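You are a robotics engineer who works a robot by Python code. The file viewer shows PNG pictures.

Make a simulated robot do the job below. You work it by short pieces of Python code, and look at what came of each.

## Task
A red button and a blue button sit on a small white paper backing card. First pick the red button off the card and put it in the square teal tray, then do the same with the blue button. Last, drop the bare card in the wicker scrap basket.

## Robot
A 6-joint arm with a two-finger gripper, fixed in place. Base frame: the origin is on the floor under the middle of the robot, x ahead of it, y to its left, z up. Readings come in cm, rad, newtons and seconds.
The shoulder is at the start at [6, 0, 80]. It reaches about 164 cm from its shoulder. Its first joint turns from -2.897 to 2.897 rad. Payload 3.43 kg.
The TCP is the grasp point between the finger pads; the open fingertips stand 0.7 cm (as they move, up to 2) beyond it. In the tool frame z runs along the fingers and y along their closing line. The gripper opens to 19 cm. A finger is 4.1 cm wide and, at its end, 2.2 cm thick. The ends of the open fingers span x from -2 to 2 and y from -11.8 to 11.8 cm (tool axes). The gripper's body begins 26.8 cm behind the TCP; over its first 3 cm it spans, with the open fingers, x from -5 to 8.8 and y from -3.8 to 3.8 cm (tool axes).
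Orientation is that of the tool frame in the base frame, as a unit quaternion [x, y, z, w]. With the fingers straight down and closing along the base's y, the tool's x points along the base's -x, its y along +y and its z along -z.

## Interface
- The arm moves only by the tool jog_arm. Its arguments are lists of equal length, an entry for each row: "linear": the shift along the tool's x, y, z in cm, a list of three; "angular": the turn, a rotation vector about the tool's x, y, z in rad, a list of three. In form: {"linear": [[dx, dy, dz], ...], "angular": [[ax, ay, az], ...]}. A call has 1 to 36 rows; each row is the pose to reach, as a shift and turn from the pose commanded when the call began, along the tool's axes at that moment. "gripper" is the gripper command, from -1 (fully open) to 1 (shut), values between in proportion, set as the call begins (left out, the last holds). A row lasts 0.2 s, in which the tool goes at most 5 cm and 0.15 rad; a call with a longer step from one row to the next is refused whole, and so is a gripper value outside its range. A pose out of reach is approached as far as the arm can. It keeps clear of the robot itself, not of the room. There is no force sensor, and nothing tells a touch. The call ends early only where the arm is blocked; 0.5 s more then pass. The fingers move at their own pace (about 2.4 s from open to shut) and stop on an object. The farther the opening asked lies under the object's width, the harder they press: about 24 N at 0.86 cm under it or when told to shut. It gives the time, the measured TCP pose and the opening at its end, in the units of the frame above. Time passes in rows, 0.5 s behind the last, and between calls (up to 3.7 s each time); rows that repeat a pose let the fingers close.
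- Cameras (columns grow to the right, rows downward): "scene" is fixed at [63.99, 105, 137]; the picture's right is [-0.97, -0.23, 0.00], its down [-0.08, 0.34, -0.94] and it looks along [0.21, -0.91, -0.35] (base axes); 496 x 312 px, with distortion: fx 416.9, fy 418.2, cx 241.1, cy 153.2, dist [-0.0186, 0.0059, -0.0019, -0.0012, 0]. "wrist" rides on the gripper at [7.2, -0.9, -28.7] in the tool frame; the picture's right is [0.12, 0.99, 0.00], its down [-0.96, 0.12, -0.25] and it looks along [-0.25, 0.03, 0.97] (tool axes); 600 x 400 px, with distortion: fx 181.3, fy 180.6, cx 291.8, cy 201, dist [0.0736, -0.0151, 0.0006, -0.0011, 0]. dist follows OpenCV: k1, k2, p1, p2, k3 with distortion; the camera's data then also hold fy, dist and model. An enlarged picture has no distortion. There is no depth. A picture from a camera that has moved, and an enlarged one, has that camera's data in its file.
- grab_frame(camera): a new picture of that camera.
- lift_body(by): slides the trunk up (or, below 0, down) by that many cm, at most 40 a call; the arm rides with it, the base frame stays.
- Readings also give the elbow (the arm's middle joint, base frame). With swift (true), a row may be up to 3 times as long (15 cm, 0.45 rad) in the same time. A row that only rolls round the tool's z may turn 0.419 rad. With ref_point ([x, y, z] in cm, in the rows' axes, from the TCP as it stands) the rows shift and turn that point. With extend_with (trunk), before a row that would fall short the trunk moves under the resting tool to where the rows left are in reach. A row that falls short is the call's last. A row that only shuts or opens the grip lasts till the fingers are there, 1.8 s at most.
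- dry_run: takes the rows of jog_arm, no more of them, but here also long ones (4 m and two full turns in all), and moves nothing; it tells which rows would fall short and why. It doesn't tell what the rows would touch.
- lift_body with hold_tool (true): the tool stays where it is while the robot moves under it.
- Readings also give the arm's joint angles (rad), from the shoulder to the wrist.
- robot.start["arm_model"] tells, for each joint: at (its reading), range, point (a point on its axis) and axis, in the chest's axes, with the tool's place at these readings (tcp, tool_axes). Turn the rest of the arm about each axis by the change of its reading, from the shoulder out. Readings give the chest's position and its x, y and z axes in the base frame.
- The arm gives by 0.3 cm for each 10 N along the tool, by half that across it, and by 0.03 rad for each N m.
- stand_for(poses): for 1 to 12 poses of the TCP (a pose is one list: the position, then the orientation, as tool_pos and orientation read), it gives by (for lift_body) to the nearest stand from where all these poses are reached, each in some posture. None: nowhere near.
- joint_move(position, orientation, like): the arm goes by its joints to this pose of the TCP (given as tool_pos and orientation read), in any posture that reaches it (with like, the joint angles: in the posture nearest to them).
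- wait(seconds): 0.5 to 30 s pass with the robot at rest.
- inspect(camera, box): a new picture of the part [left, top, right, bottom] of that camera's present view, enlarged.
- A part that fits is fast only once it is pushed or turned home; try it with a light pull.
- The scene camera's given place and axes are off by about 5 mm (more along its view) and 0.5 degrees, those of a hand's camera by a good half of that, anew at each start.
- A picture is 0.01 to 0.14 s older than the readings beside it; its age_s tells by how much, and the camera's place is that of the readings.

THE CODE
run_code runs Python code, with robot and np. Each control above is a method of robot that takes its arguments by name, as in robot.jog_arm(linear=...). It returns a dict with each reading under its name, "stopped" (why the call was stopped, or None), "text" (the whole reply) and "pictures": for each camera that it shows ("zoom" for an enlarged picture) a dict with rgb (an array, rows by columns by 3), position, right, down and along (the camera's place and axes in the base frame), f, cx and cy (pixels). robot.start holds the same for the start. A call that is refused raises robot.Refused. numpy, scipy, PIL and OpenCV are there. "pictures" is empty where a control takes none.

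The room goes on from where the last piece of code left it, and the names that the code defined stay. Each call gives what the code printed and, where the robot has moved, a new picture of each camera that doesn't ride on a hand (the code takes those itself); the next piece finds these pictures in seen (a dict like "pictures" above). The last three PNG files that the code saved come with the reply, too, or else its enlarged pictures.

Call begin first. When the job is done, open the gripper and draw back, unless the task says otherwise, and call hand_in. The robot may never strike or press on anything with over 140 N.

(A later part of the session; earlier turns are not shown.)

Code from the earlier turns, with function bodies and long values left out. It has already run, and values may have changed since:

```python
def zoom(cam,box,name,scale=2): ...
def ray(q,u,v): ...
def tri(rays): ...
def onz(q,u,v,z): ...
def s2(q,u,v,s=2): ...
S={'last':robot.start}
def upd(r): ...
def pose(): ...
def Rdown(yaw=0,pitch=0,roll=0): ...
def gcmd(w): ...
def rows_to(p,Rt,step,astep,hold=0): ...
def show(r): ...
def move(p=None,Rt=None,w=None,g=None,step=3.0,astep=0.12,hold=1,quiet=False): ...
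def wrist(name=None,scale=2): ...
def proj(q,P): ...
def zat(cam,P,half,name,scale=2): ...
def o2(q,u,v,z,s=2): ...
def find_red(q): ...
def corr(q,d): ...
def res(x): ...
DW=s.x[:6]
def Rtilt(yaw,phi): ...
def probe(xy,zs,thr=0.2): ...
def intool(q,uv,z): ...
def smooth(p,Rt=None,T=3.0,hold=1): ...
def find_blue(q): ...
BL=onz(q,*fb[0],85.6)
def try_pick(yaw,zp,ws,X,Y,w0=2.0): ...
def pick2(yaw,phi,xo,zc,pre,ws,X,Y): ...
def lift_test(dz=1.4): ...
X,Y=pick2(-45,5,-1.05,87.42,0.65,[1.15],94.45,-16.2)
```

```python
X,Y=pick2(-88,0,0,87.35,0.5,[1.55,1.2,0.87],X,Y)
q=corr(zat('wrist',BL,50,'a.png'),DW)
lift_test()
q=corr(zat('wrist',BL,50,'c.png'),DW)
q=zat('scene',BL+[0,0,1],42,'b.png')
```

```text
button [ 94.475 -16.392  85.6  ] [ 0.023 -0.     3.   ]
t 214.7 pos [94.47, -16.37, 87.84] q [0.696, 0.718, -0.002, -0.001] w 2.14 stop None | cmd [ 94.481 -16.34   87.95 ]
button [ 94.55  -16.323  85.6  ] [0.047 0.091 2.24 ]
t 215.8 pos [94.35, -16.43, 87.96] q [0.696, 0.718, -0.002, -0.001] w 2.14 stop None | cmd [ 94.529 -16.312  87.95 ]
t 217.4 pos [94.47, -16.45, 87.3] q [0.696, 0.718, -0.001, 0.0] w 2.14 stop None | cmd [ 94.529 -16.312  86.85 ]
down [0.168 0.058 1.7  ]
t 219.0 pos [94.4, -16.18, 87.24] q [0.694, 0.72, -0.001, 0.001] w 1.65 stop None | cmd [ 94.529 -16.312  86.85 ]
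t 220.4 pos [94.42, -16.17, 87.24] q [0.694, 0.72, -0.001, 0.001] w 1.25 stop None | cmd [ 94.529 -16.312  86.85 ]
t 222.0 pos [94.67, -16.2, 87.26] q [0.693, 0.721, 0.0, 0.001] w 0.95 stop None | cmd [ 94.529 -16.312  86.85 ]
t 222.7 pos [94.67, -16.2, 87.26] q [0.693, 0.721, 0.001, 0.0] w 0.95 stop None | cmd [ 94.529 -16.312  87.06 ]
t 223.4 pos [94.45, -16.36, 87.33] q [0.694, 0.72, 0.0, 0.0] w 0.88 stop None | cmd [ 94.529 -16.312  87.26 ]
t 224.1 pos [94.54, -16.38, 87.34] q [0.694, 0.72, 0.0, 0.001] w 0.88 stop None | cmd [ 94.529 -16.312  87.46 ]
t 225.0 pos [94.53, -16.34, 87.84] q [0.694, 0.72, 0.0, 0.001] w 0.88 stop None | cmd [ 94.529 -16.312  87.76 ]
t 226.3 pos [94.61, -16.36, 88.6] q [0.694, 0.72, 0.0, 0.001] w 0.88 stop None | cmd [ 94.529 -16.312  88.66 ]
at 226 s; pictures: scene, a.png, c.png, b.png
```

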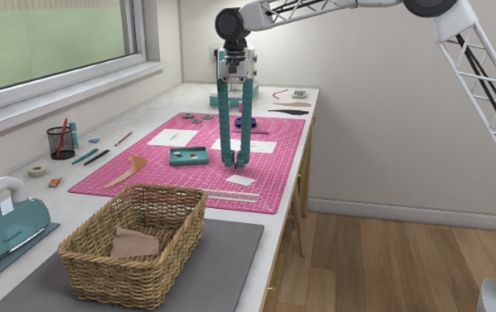

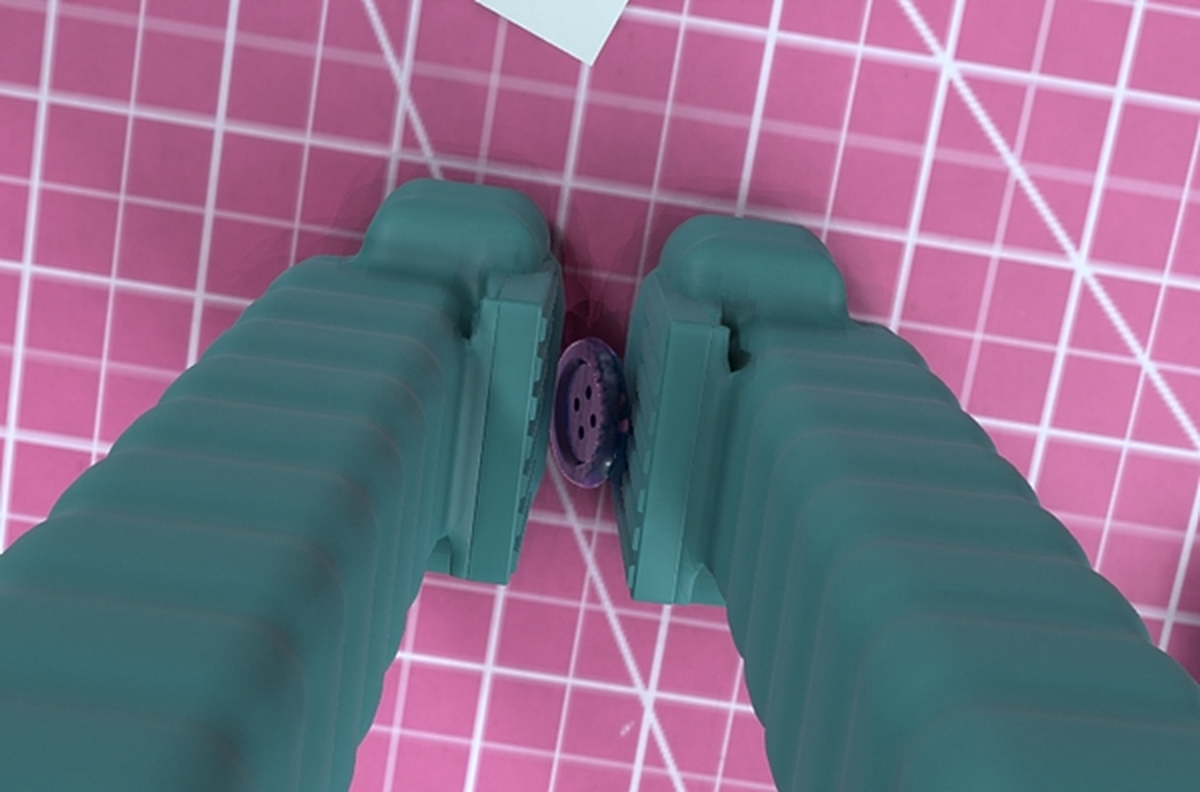

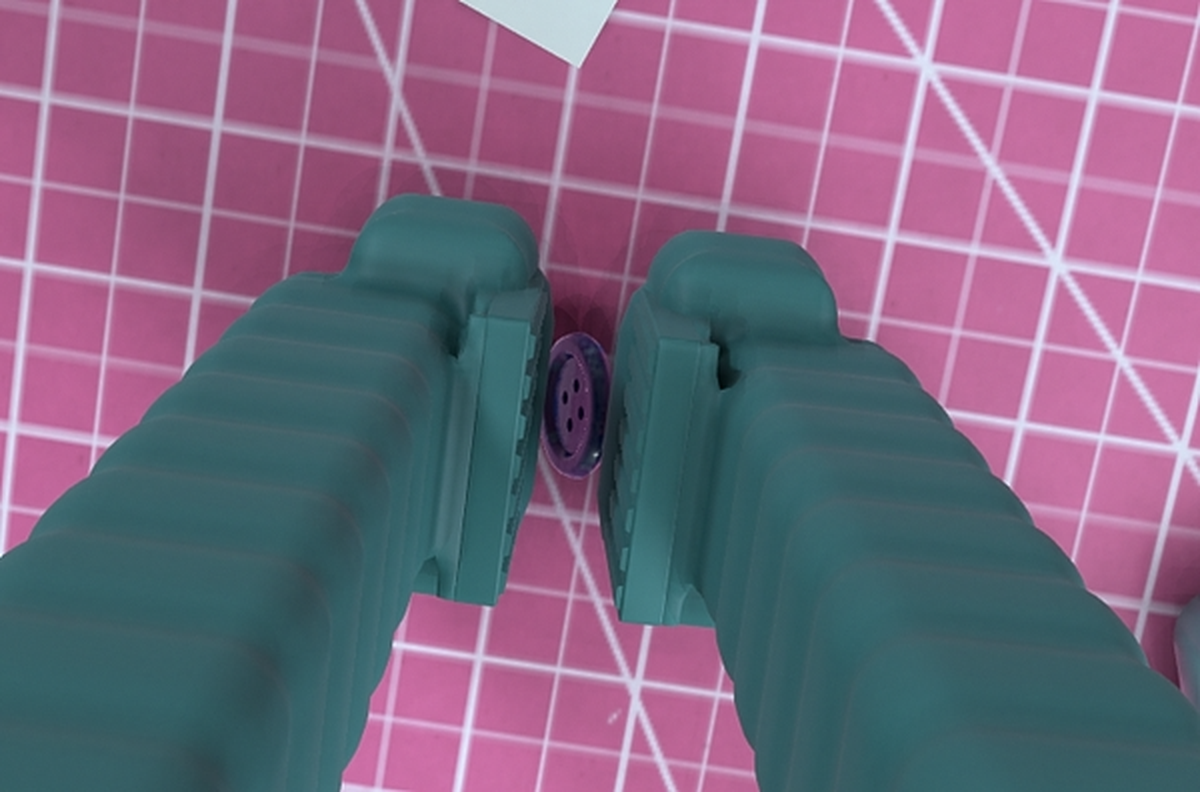

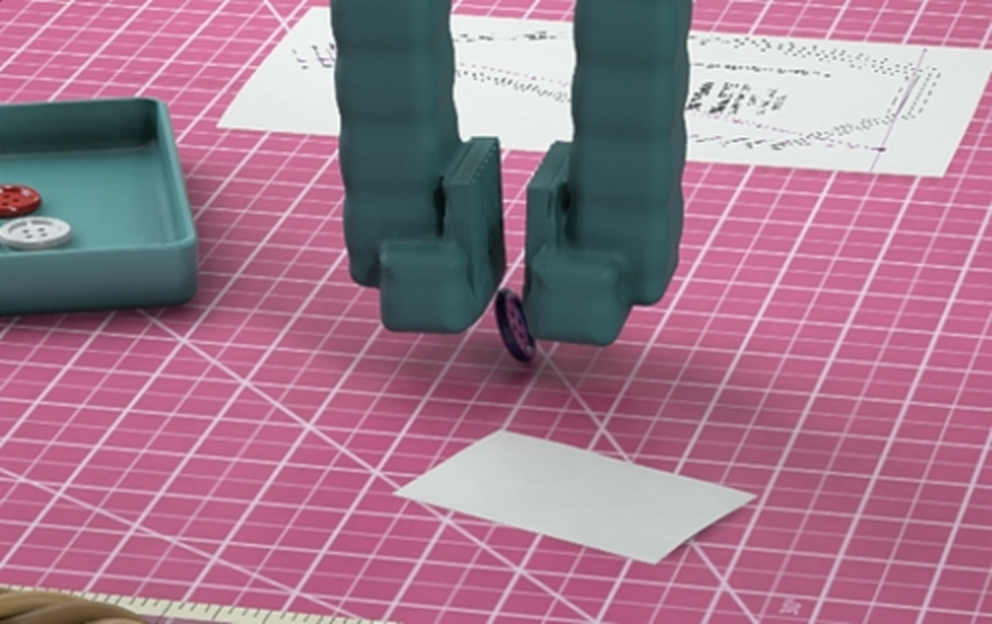

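```python
p=S['cp'].copy()
move([p[0]-0.08,p[1]+0.1,88.15],step=0.15,hold=1)
q=zat('scene',BL+[0,0,1],42,'a.png')
move([p[0]-0.08,p[1]+0.1,87.55],step=0.15,hold=1)
q=corr(zat('wrist',BL,50,'c.png'),DW)
q=zat('scene',BL+[0,0,1],42,'b.png')
```

```text
t 227.4 pos [94.51, -16.26, 88.52] q [0.693, 0.721, 0.001, 0.002] w 0.92 stop None | cmd [ 94.449 -16.212  88.15 ]
t 228.7 pos [94.49, -16.25, 87.65] q [0.694, 0.72, -0.001, 0.0] w 0.89 stop None | cmd [ 94.449 -16.212  87.55 ]
at 229 s; pictures: scene, a.png, c.png, b.png
```

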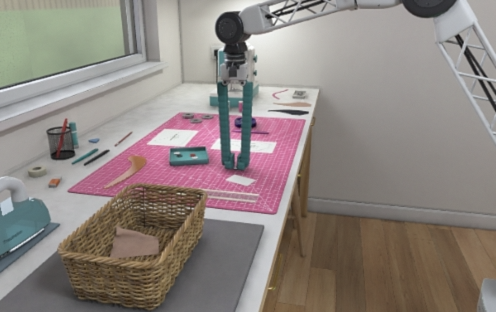

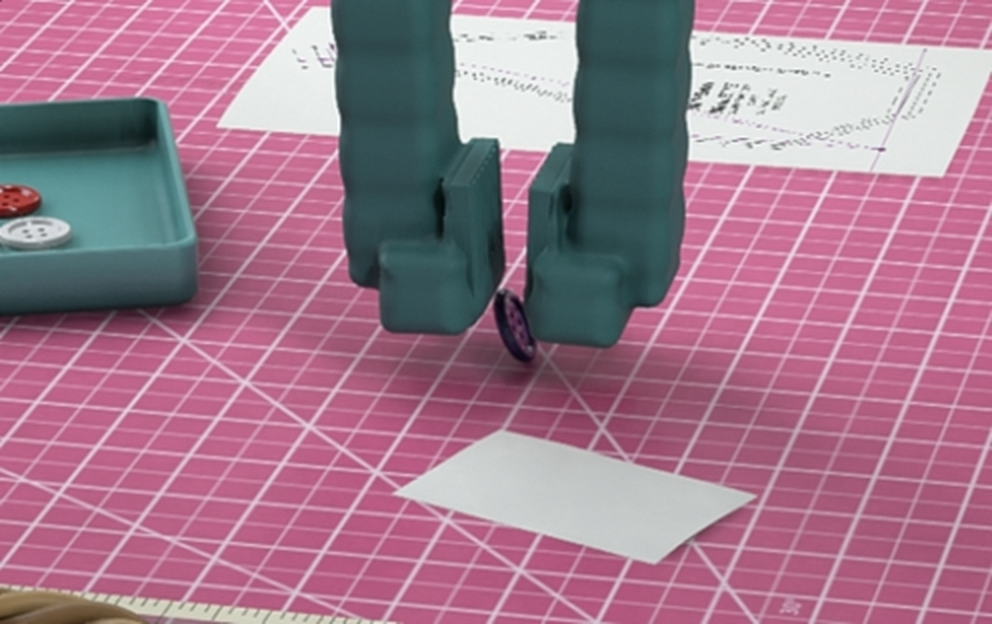

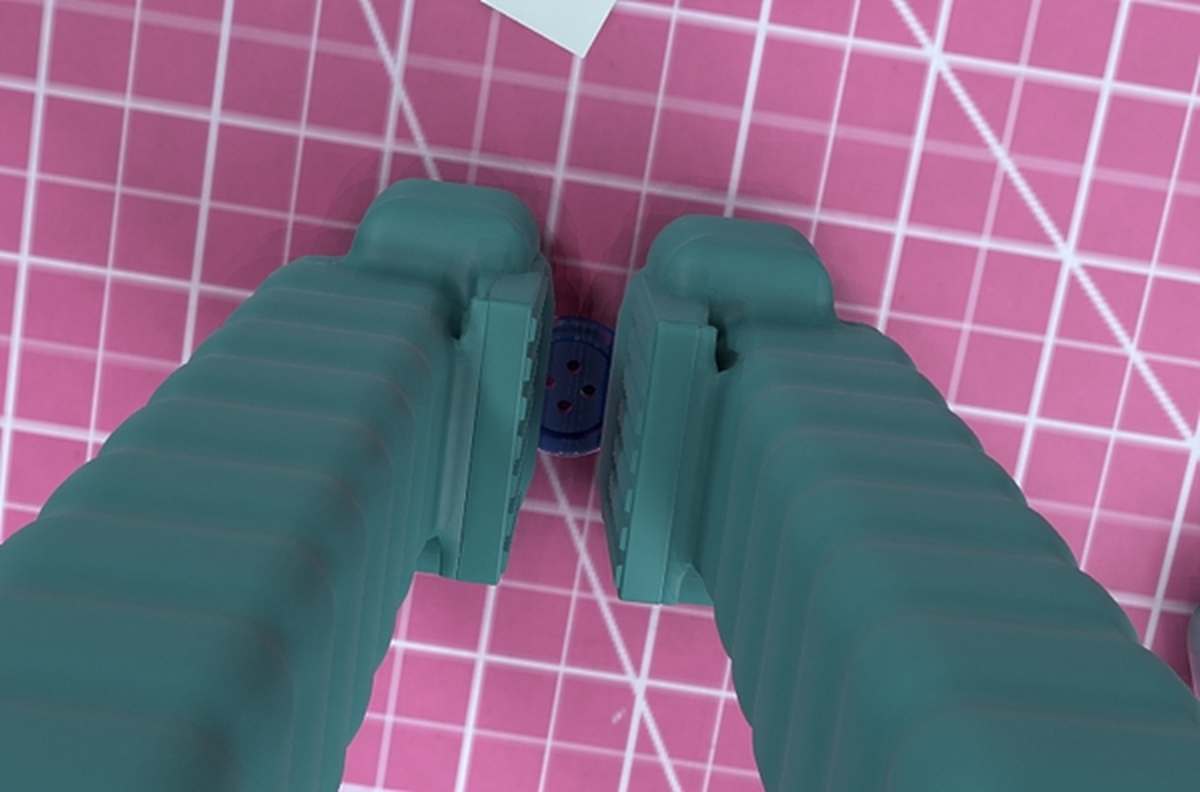

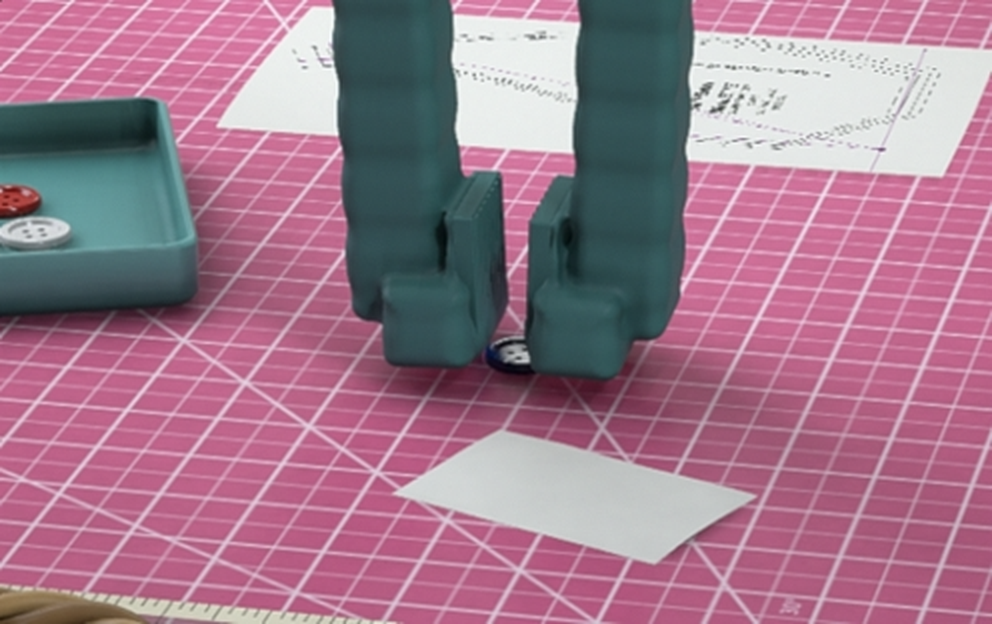

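```python
move([p[0],p[1],88.6],hold=0,quiet=True)
X,Y=pick2(-88,0,0,87.35,0.5,[1.55,1.2,0.87],X,Y)
q=corr(zat('wrist',BL,50,'a.png'),DW)
q=zat('scene',BL+[0,0,1],42,'b.png')
```

```text
button [ 94.372 -16.331  85.6  ] [-0.04 -0.3   3.  ]
t 232.4 pos [94.46, -16.48, 87.99] q [0.694, 0.72, 0.0, 0.0] w 2.14 stop None | cmd [ 94.252 -16.374  87.95 ]
button [ 94.442 -16.396  85.6  ] [ 0.085 -0.015  2.39 ]
t 233.5 pos [94.23, -16.47, 87.92] q [0.694, 0.72, -0.001, 0.0] w 2.14 stop None | cmd [ 94.241 -16.324  87.95 ]
t 235.1 pos [94.3, -16.38, 87.33] q [0.694, 0.72, 0.0, 0.0] w 2.14 stop None | cmd [ 94.241 -16.324  86.85 ]
down [-0.134 -0.016  1.73 ]
t 236.9 pos [94.13, -16.38, 87.25] q [0.694, 0.72, -0.001, 0.001] w 1.61 stop None | cmd [ 94.241 -16.324  86.85 ]
t 238.5 pos [94.17, -16.36, 87.25] q [0.694, 0.72, -0.001, 0.001] w 1.45 stop None | cmd [ 94.241 -16.324  86.85 ]
t 240.3 pos [94.16, -16.36, 87.25] q [0.694, 0.72, -0.001, 0.001] w 1.29 stop None | cmd [ 94.241 -16.324  86.85 ]
at 240 s; pictures: scene, a.png, b.png
```

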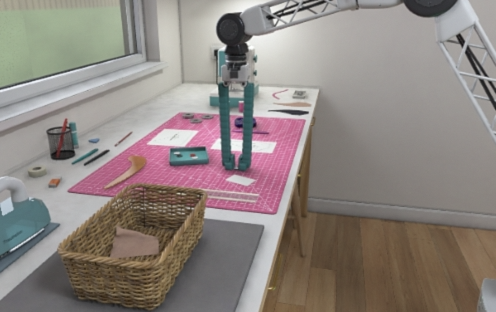

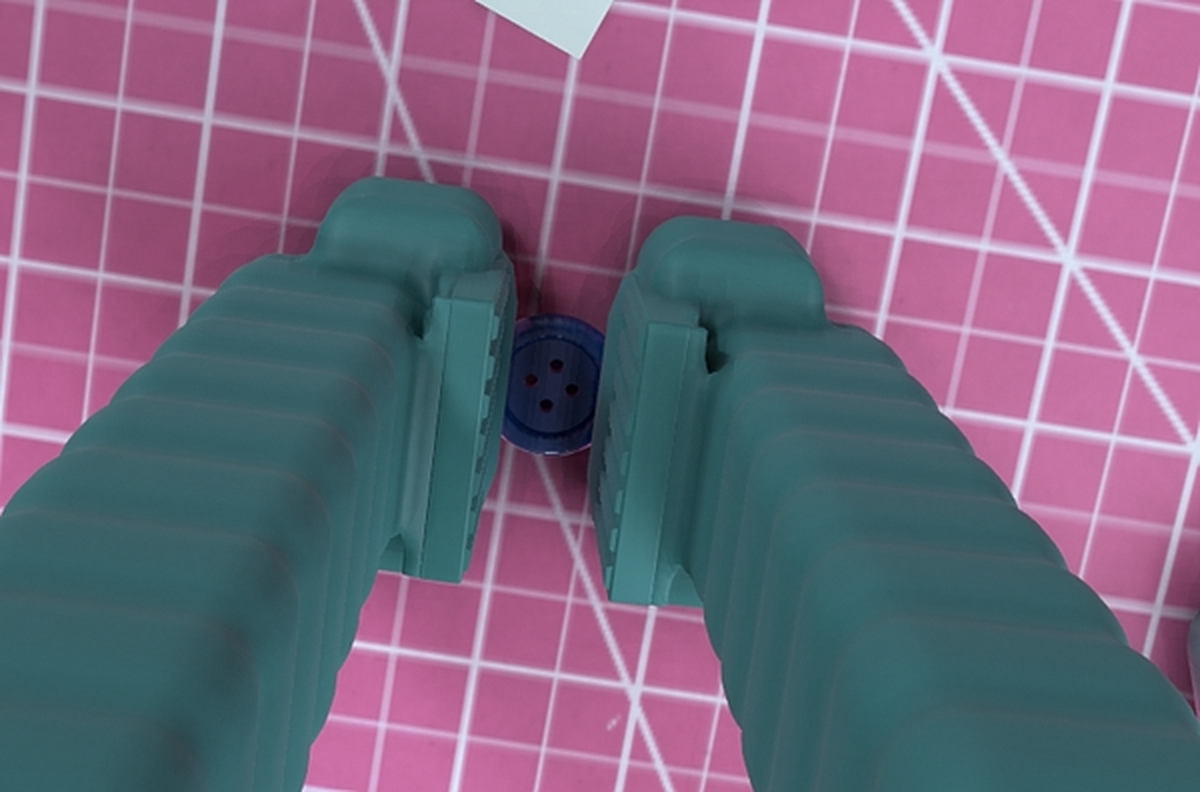

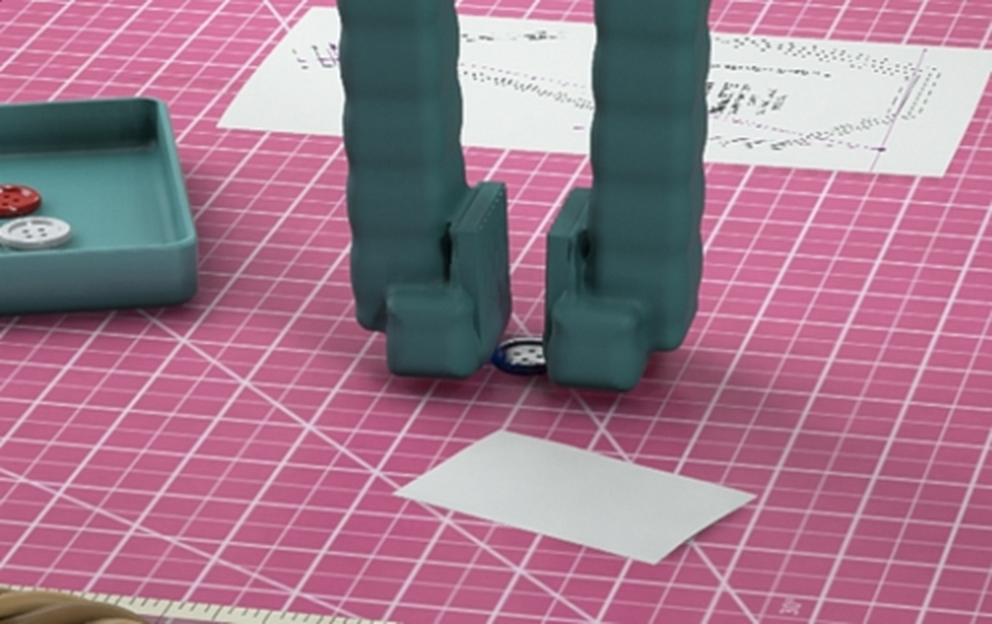

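```python
lift_test()
q=corr(zat('wrist',BL,50,'c.png'),DW)
q=zat('scene',BL+[0,0,1],42,'b.png')
```

```text
t 241.0 pos [94.16, -16.36, 87.25] q [0.694, 0.72, -0.001, 0.001] w 1.29 stop None | cmd [ 94.241 -16.324  87.05 ]
t 241.7 pos [94.37, -16.34, 87.31] q [0.694, 0.72, -0.001, 0.001] w 1.25 stop None | cmd [ 94.241 -16.324  87.25 ]
t 242.4 pos [94.26, -16.37, 87.37] q [0.694, 0.72, -0.001, 0.001] w 1.25 stop None | cmd [ 94.241 -16.324  87.45 ]
t 243.1 pos [94.3, -16.42, 87.8] q [0.694, 0.72, -0.001, 0.001] w 1.25 stop None | cmd [ 94.241 -16.324  87.75 ]
t 244.5 pos [94.44, -16.54, 88.58] q [0.694, 0.72, -0.001, 0.001] w 1.25 stop None | cmd [ 94.241 -16.324  88.65 ]
at 244 s; pictures: scene, c.png, b.png
```

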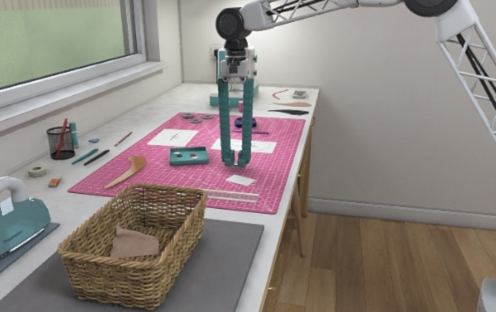

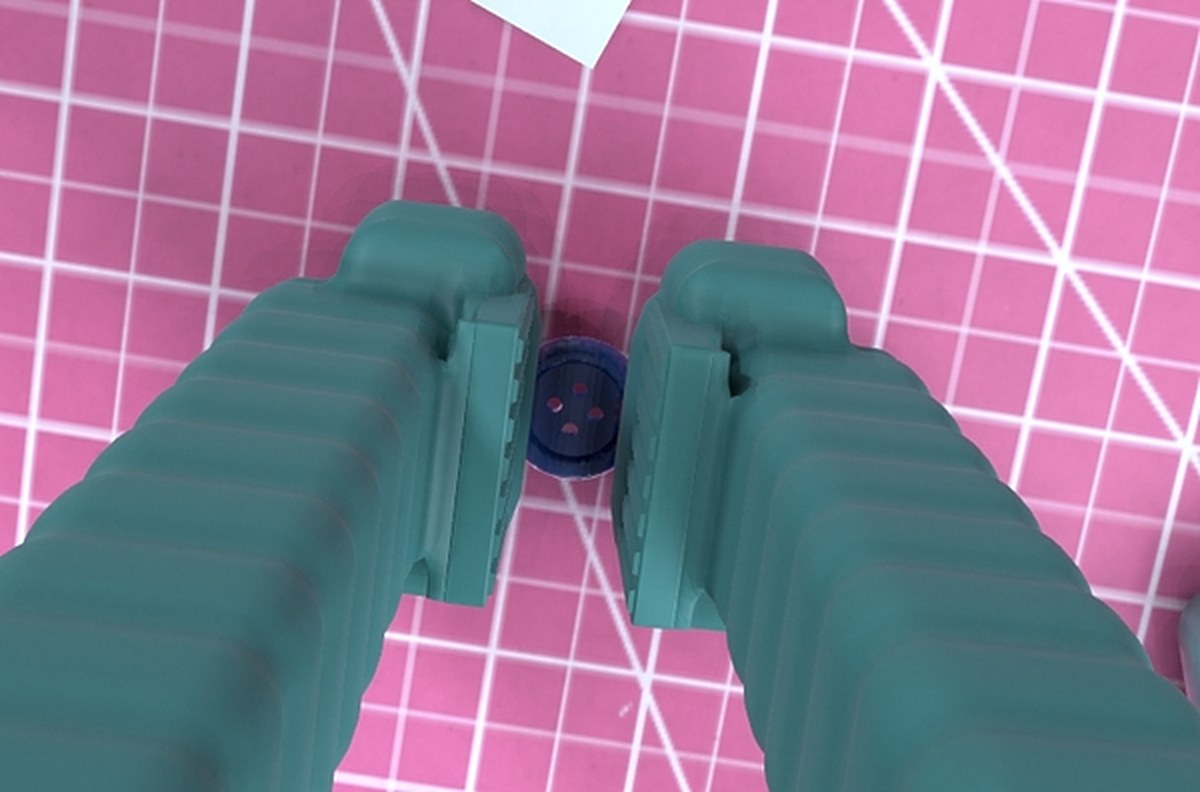

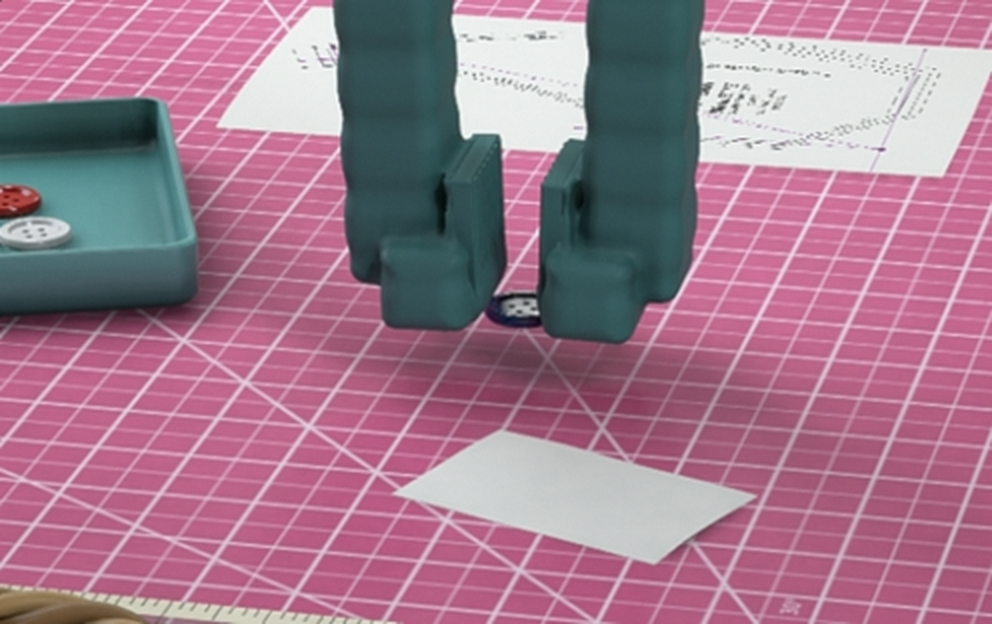

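```python
smooth([96,-16.7,90.5],T=1.2,hold=0)
smooth([112.0,-19.4,90.5],Rdown(-68),T=3.2,hold=1)
q=corr(zat('wrist',[112,-21,86],90,'a.png'),DW); qt=q
q=zat('scene',[111,-23,87],42,'b.png')
```

```text
t 245.9 pos [96.12, -16.67, 90.39] q [0.694, 0.72, -0.002, 0.001] w 1.25 stop None | cmd [ 96.  -16.7  90.5]
t 249.4 pos [111.8, -19.43, 90.47] q [0.559, 0.829, 0.0, 0.0] w 1.25 stop None | cmd [112.  -19.4  90.5]
at 249 s; pictures: scene, a.png, b.png
```

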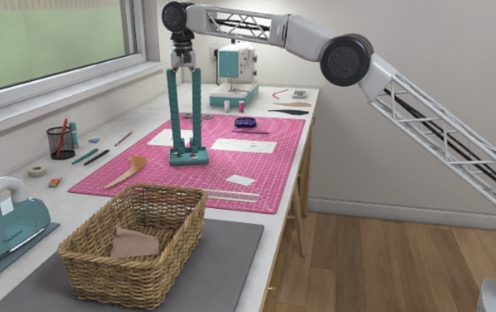

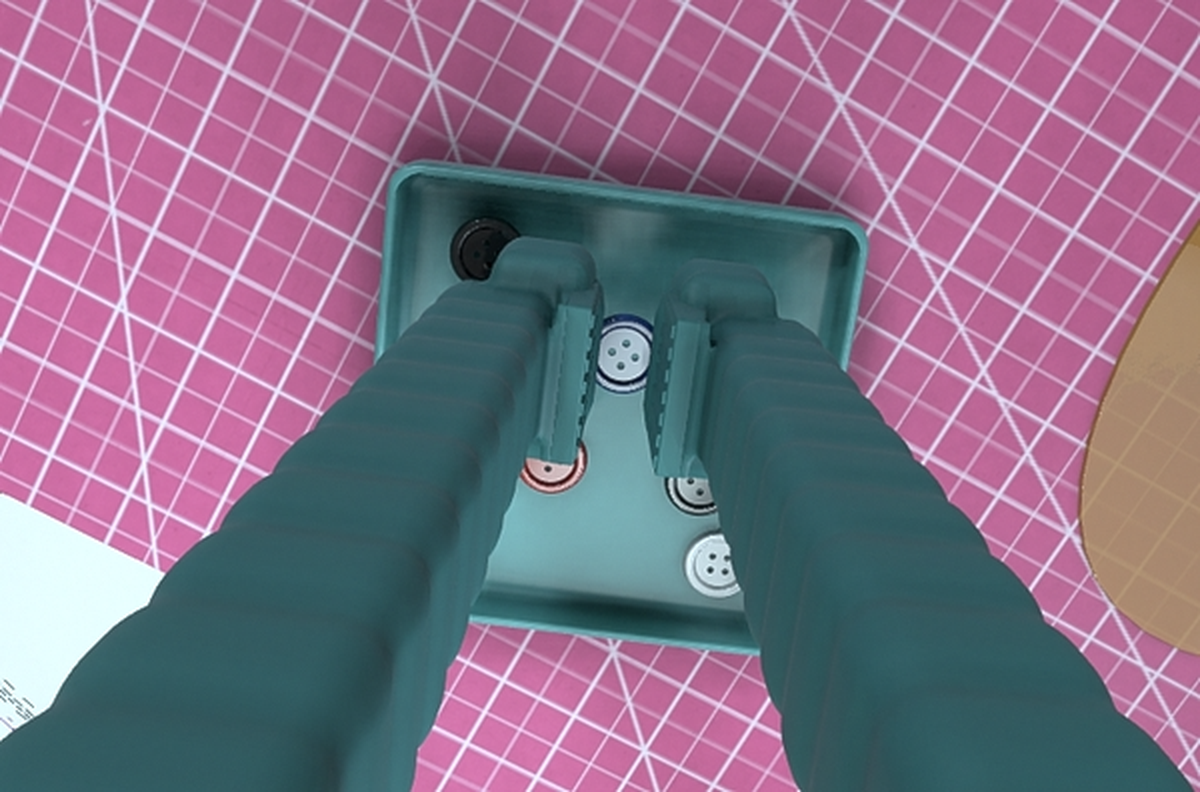

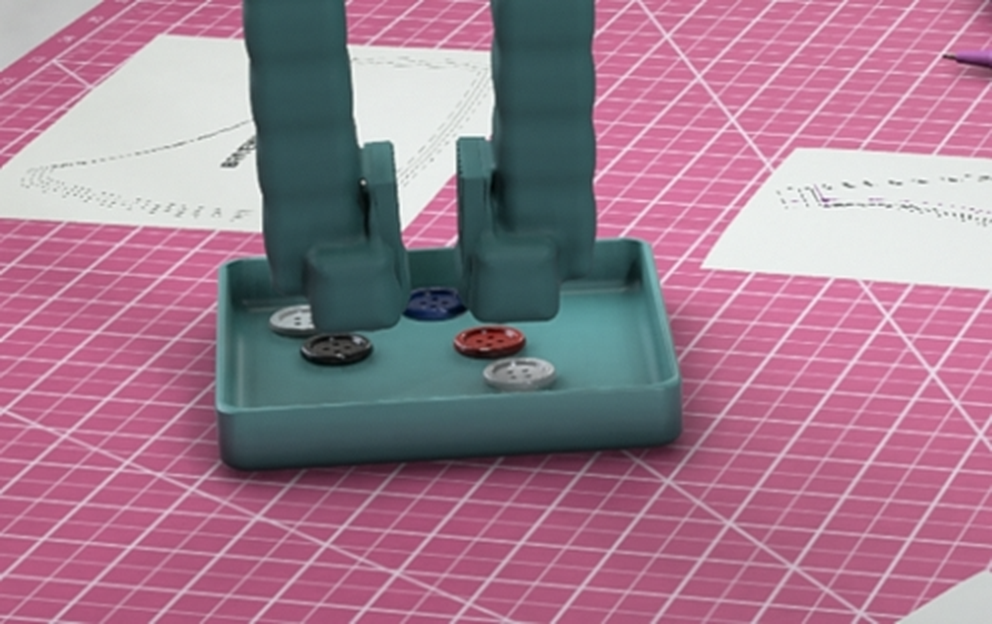

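```python
p=S['cp']+S['cR'].apply([-0.2,0.2,0]); p[2]=88.15
smooth(p,T=1.4,hold=2)
move(w=2.0,hold=4)
smooth(p+[0,0,7],T=1.4)
move(w=9,hold=4)
q=corr(zat('wrist',[112,-21,86],90,'a.png'),DW)
q=zat('scene',[111,-23,87],42,'c.png')
smooth([90.5,-8,96],Rdown(-20),T=3,hold=3)
qk=corr(zat('wrist',[90.5,-8,85.3],60,'b.png'),DW)
```

```text
t 251.5 pos [112.39, -19.57, 88.27] q [0.56, 0.828, 0.0, 0.0] w 1.25 stop None | cmd [112.26  -19.511  88.15 ]
t 253.0 pos [112.4, -19.57, 88.23] q [0.56, 0.828, 0.0, 0.0] w 1.95 stop None | cmd [112.26  -19.511  88.15 ]
t 255.1 pos [112.25, -19.39, 94.97] q [0.56, 0.828, 0.0, 0.0] w 1.95 stop None | cmd [112.26  -19.511  95.15 ]
t 257.2 pos [112.19, -19.49, 95.13] q [0.56, 0.828, 0.0, 0.0] w 8.98 stop None | cmd [112.26  -19.511  95.15 ]
t 260.9 pos [90.31, -8.04, 95.94] q [0.175, 0.985, -0.001, 0.003] w 8.98 stop None | cmd [90.5 -8.  96. ]
at 261 s; pictures: scene, a.png, c.png, b.png
```

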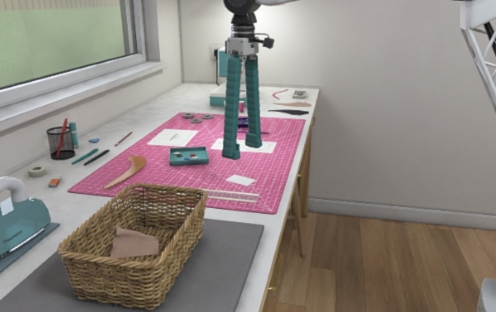

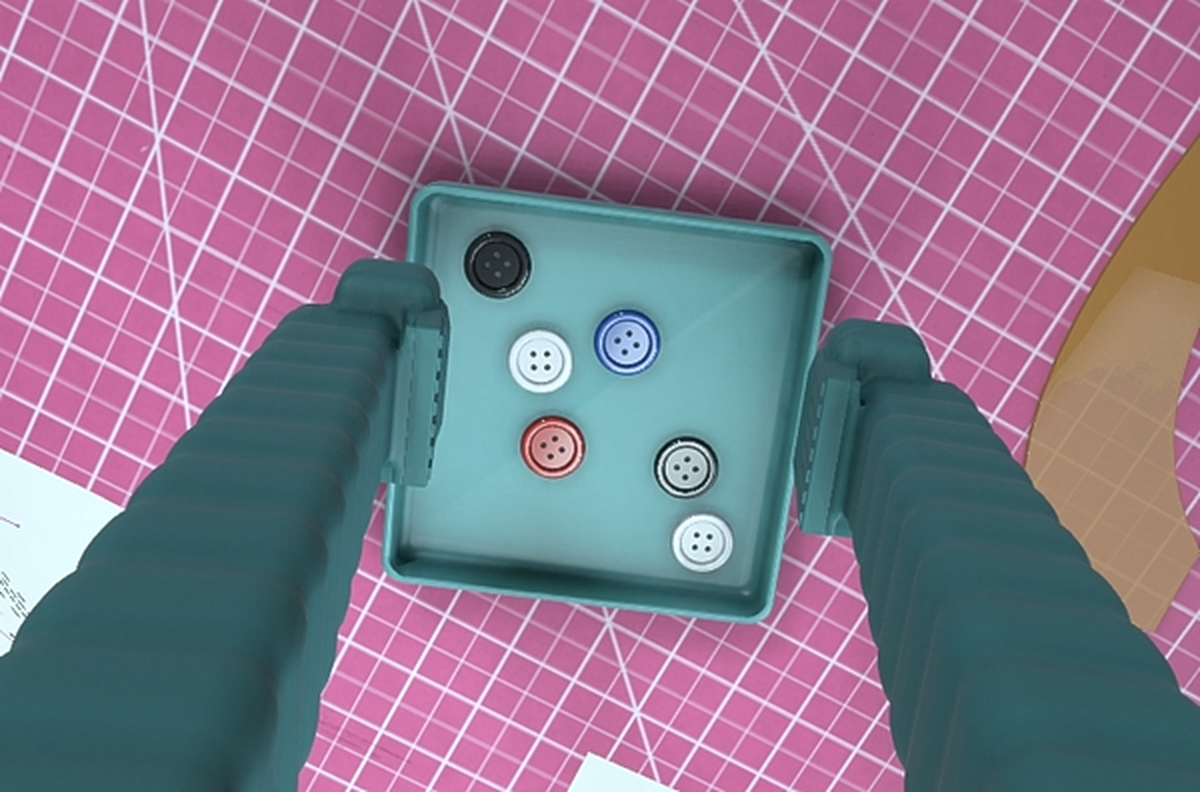

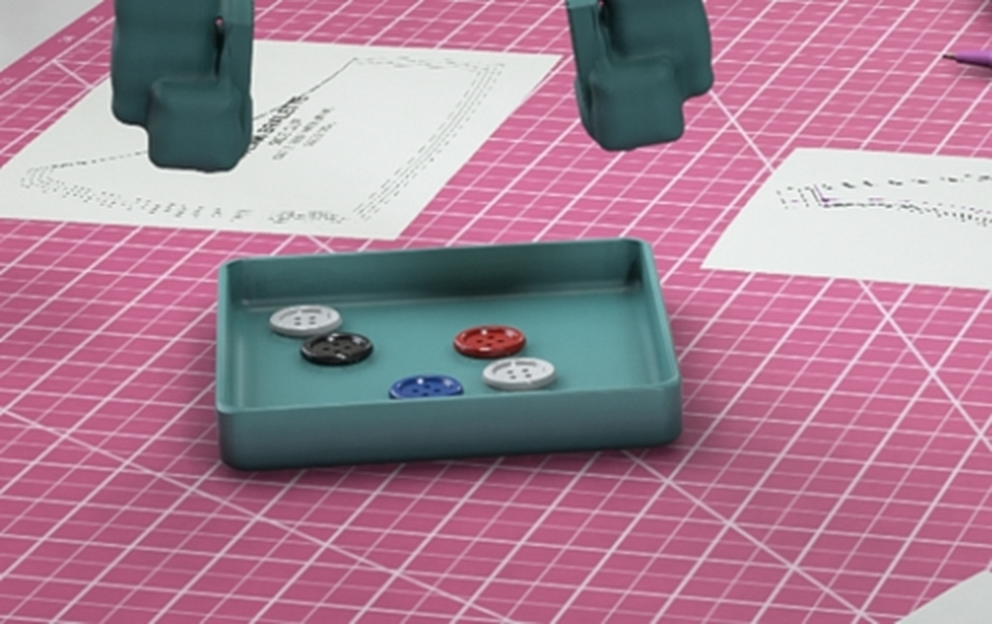

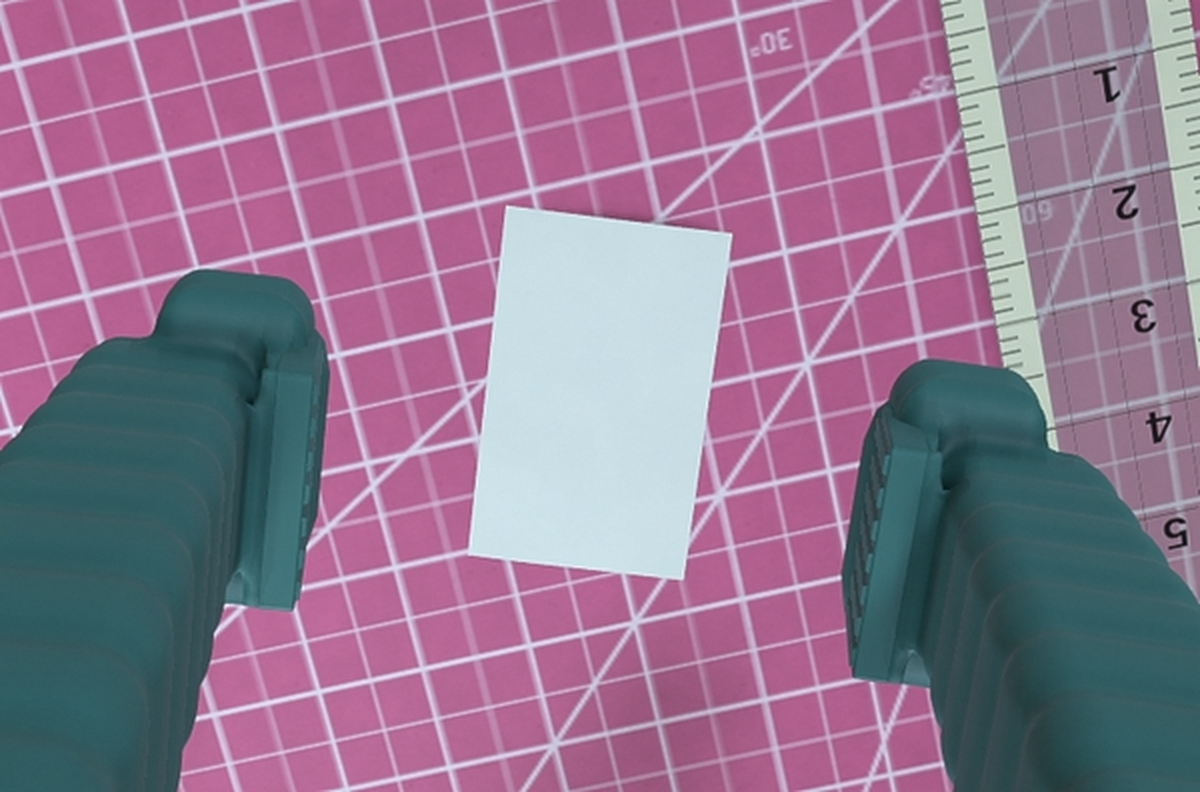

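```python
C=np.array([o2(qk,*uv,85.35) for uv in [(506,206),(733,233),(683,580),(468,554)]]); print(C,[np.linalg.norm(C[i]-C[(i+1)%4]) for i in range(4)])
CC=C.mean(0); ax=(C[2]+C[3]-C[0]-C[1]); print(CC,np.degrees(np.arctan2(ax[1],ax[0])))
yawc=np.degrees(np.arctan2(ax[1],ax[0]))-90
smooth([CC[0],CC[1],90],Rdown(yawc),T=3,hold=0)
move([CC[0],CC[1],88],w=4.2,hold=4)
q=corr(zat('wrist',CC,60,'a.png'),DW)
move([CC[0],CC[1],87.4],hold=1)
move([CC[0],CC[1],87.12],hold=2)
move(w=3.6,hold=3)
move(w=3.0,hold=3)
q=corr(zat('wrist',CC,60,'c.png'),DW)
q=zat('scene',CC+[0,0,1],42,'b.png')
```

```text
[[ 86.325  -9.113  85.35 ]
 [ 88.016  -4.453  85.35 ]
 [ 95.459  -7.208  85.35 ]
 [ 93.74  -11.841  85.35 ]] [np.float64(4.956375522238735), np.float64(7.937147101303057), np.float64(4.941350478669151), np.float64(7.900358575929832)]
[90.885 -8.154 85.35 ] -20.25596738304587
Traceback (most recent call last):
  File "code37", line 5, in <module>
    smooth([CC[0],CC[1],90],Rdown(yawc),T=3,hold=0)
    ~~~~~~^^^^^^^^^^^^^^^^^^^^^^^^^^^^^^^^^^^^^^^^^
  File "code21", line 6, in smooth
    r=upd(robot.jog_arm(linear=[list(map(float,dl*t)) for t in ts],angular=[list(map(float,rv*t)) for t in ts]))
          ~~~~~~~~~~~~~^^^^^^^^^^^^^^^^^^^^^^^^^^^^^^^^^^^^^^^^^^^^^^^^^^^^^^^^^^^^^^^^^^^^^^^^^^^^^^^^^^^^^^^^
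Refused: row 7 steps farther than a row can; nothing moved
at 261 s; pictures: scene
```

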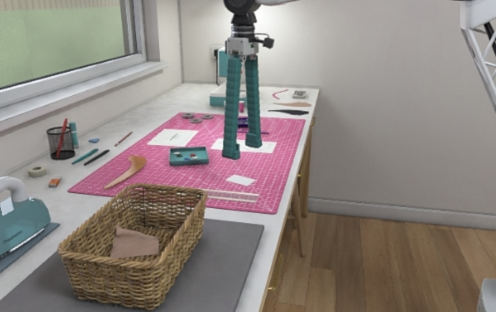

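```python
smooth([CC[0],CC[1],90],Rdown(yawc),T=4.4,hold=0)
move([CC[0],CC[1],88],w=4.2,hold=4)
q=corr(zat('wrist',CC,60,'a.png'),DW)
move([CC[0],CC[1],87.4],hold=1)
move([CC[0],CC[1],87.12],hold=2)
move(w=3.6,hold=3)
move(w=3.0,hold=3)
q=corr(zat('wrist',CC,60,'c.png'),DW)
q=zat('scene',CC+[0,0,1],42,'b.png')
```

```text
t 265.8 pos [91.0, -8.11, 89.98] q [0.821, 0.571, 0.0, 0.002] w 8.98 stop None | cmd [90.885 -8.154 90.   ]
t 266.9 pos [91.0, -8.22, 87.9] q [0.822, 0.57, -0.002, 0.001] w 4.2 stop None | cmd [90.885 -8.154 88.   ]
t 267.5 pos [90.93, -8.15, 87.46] q [0.822, 0.57, -0.002, 0.001] w 4.2 stop None | cmd [90.885 -8.154 87.4  ]
t 268.1 pos [90.95, -8.2, 87.42] q [0.822, 0.57, -0.002, 0.001] w 4.2 stop None | cmd [90.885 -8.154 87.12 ]
t 269.5 pos [90.98, -8.21, 87.4] q [0.822, 0.57, -0.001, 0.0] w 3.57 stop None | cmd [90.885 -8.154 87.12 ]
t 270.9 pos [90.99, -8.22, 87.4] q [0.822, 0.57, 0.0, 0.0] w 2.95 stop None | cmd [90.885 -8.154 87.12 ]
at 271 s; pictures: scene, a.png, c.png, b.png
```

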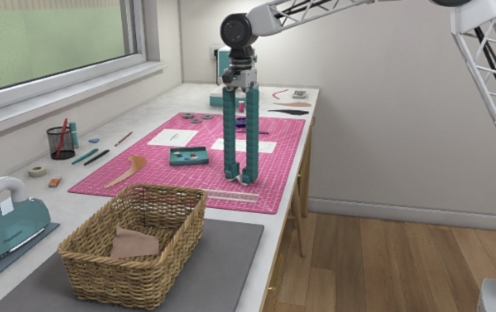

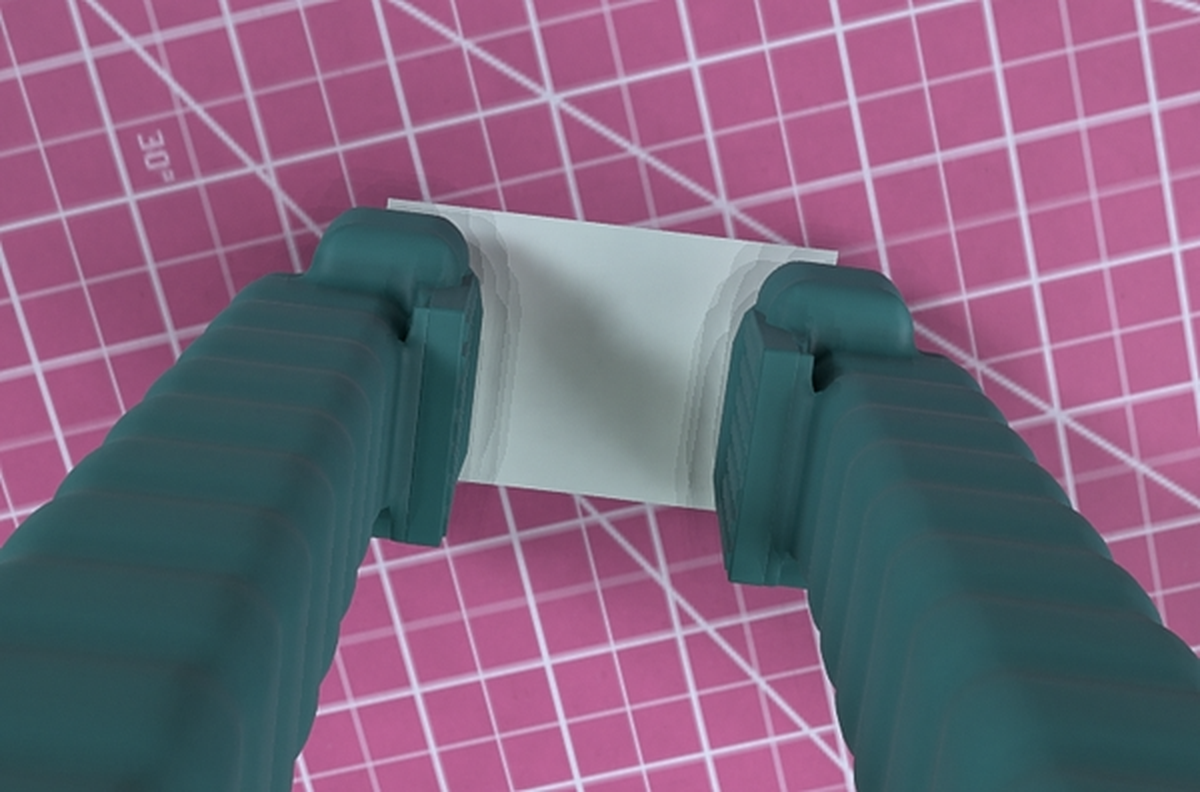

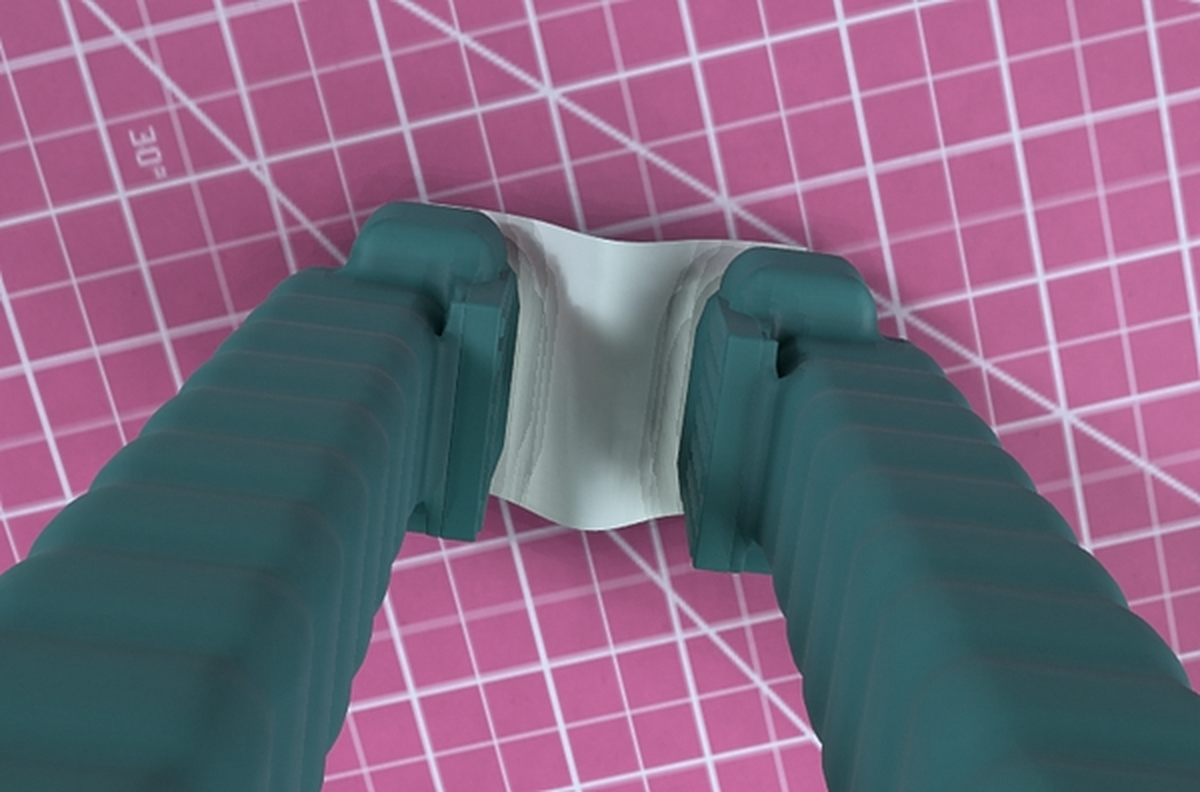

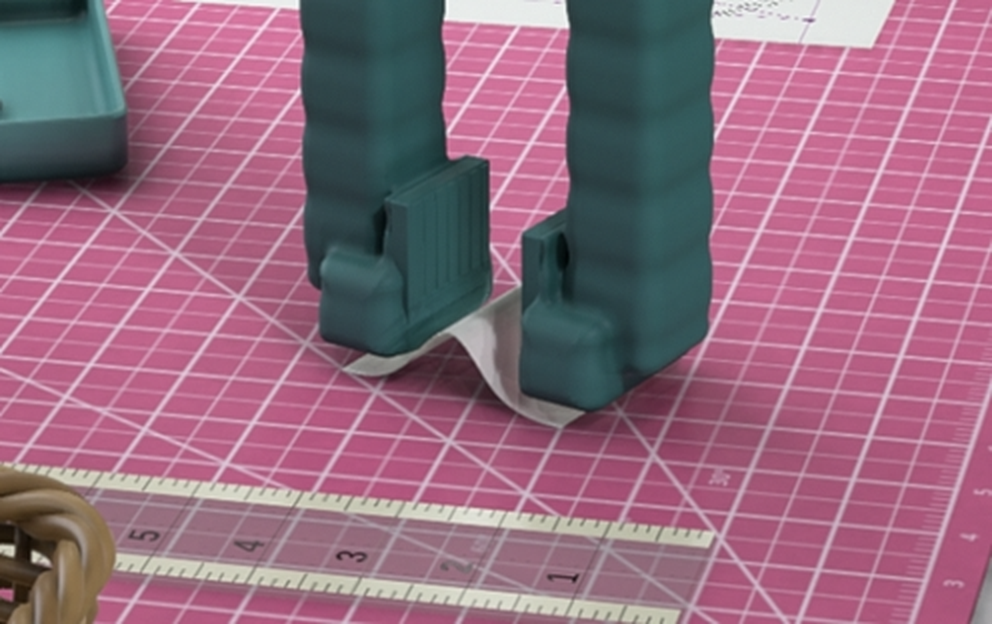

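```python
for w in [2.2,1.4,0.7]:
    move(w=w,hold=3)
q=zat('scene',CC+[0,0,1],42,'a.png')
move(g=1,hold=4)
move([CC[0],CC[1],87.6],step=0.25,hold=0)
move([CC[0],CC[1],90.5],step=0.6,hold=2)
q=corr(zat('wrist',S['cp'],60,'c.png'),DW)
q=zat('scene',CC+[0,0,3],42,'b.png')
```

```text
t 272.3 pos [90.99, -8.31, 87.45] q [0.822, 0.57, 0.0, 0.0] w 2.06 stop None | cmd [90.885 -8.154 87.12 ]
t 273.7 pos [91.0, -8.33, 87.44] q [0.822, 0.57, 0.0, 0.0] w 1.41 stop None | cmd [90.885 -8.154 87.12 ]
t 275.1 pos [91.01, -8.34, 87.43] q [0.822, 0.569, 0.0, 0.0] w 0.64 stop None | cmd [90.885 -8.154 87.12 ]
t 276.9 pos [90.86, -8.27, 87.25] q [0.82, 0.572, 0.0, 0.001] w 0.06 stop None | cmd [90.885 -8.154 87.12 ]
t 277.8 pos [90.97, -8.15, 87.59] q [0.82, 0.572, 0.0, 0.0] w 0.22 stop None | cmd [90.885 -8.154 87.6  ]
t 279.4 pos [91.05, -8.24, 90.41] q [0.82, 0.572, 0.0, 0.0] w 0.17 stop None | cmd [90.885 -8.154 90.5  ]
at 280 s; pictures: scene, a.png, c.png, b.png
```

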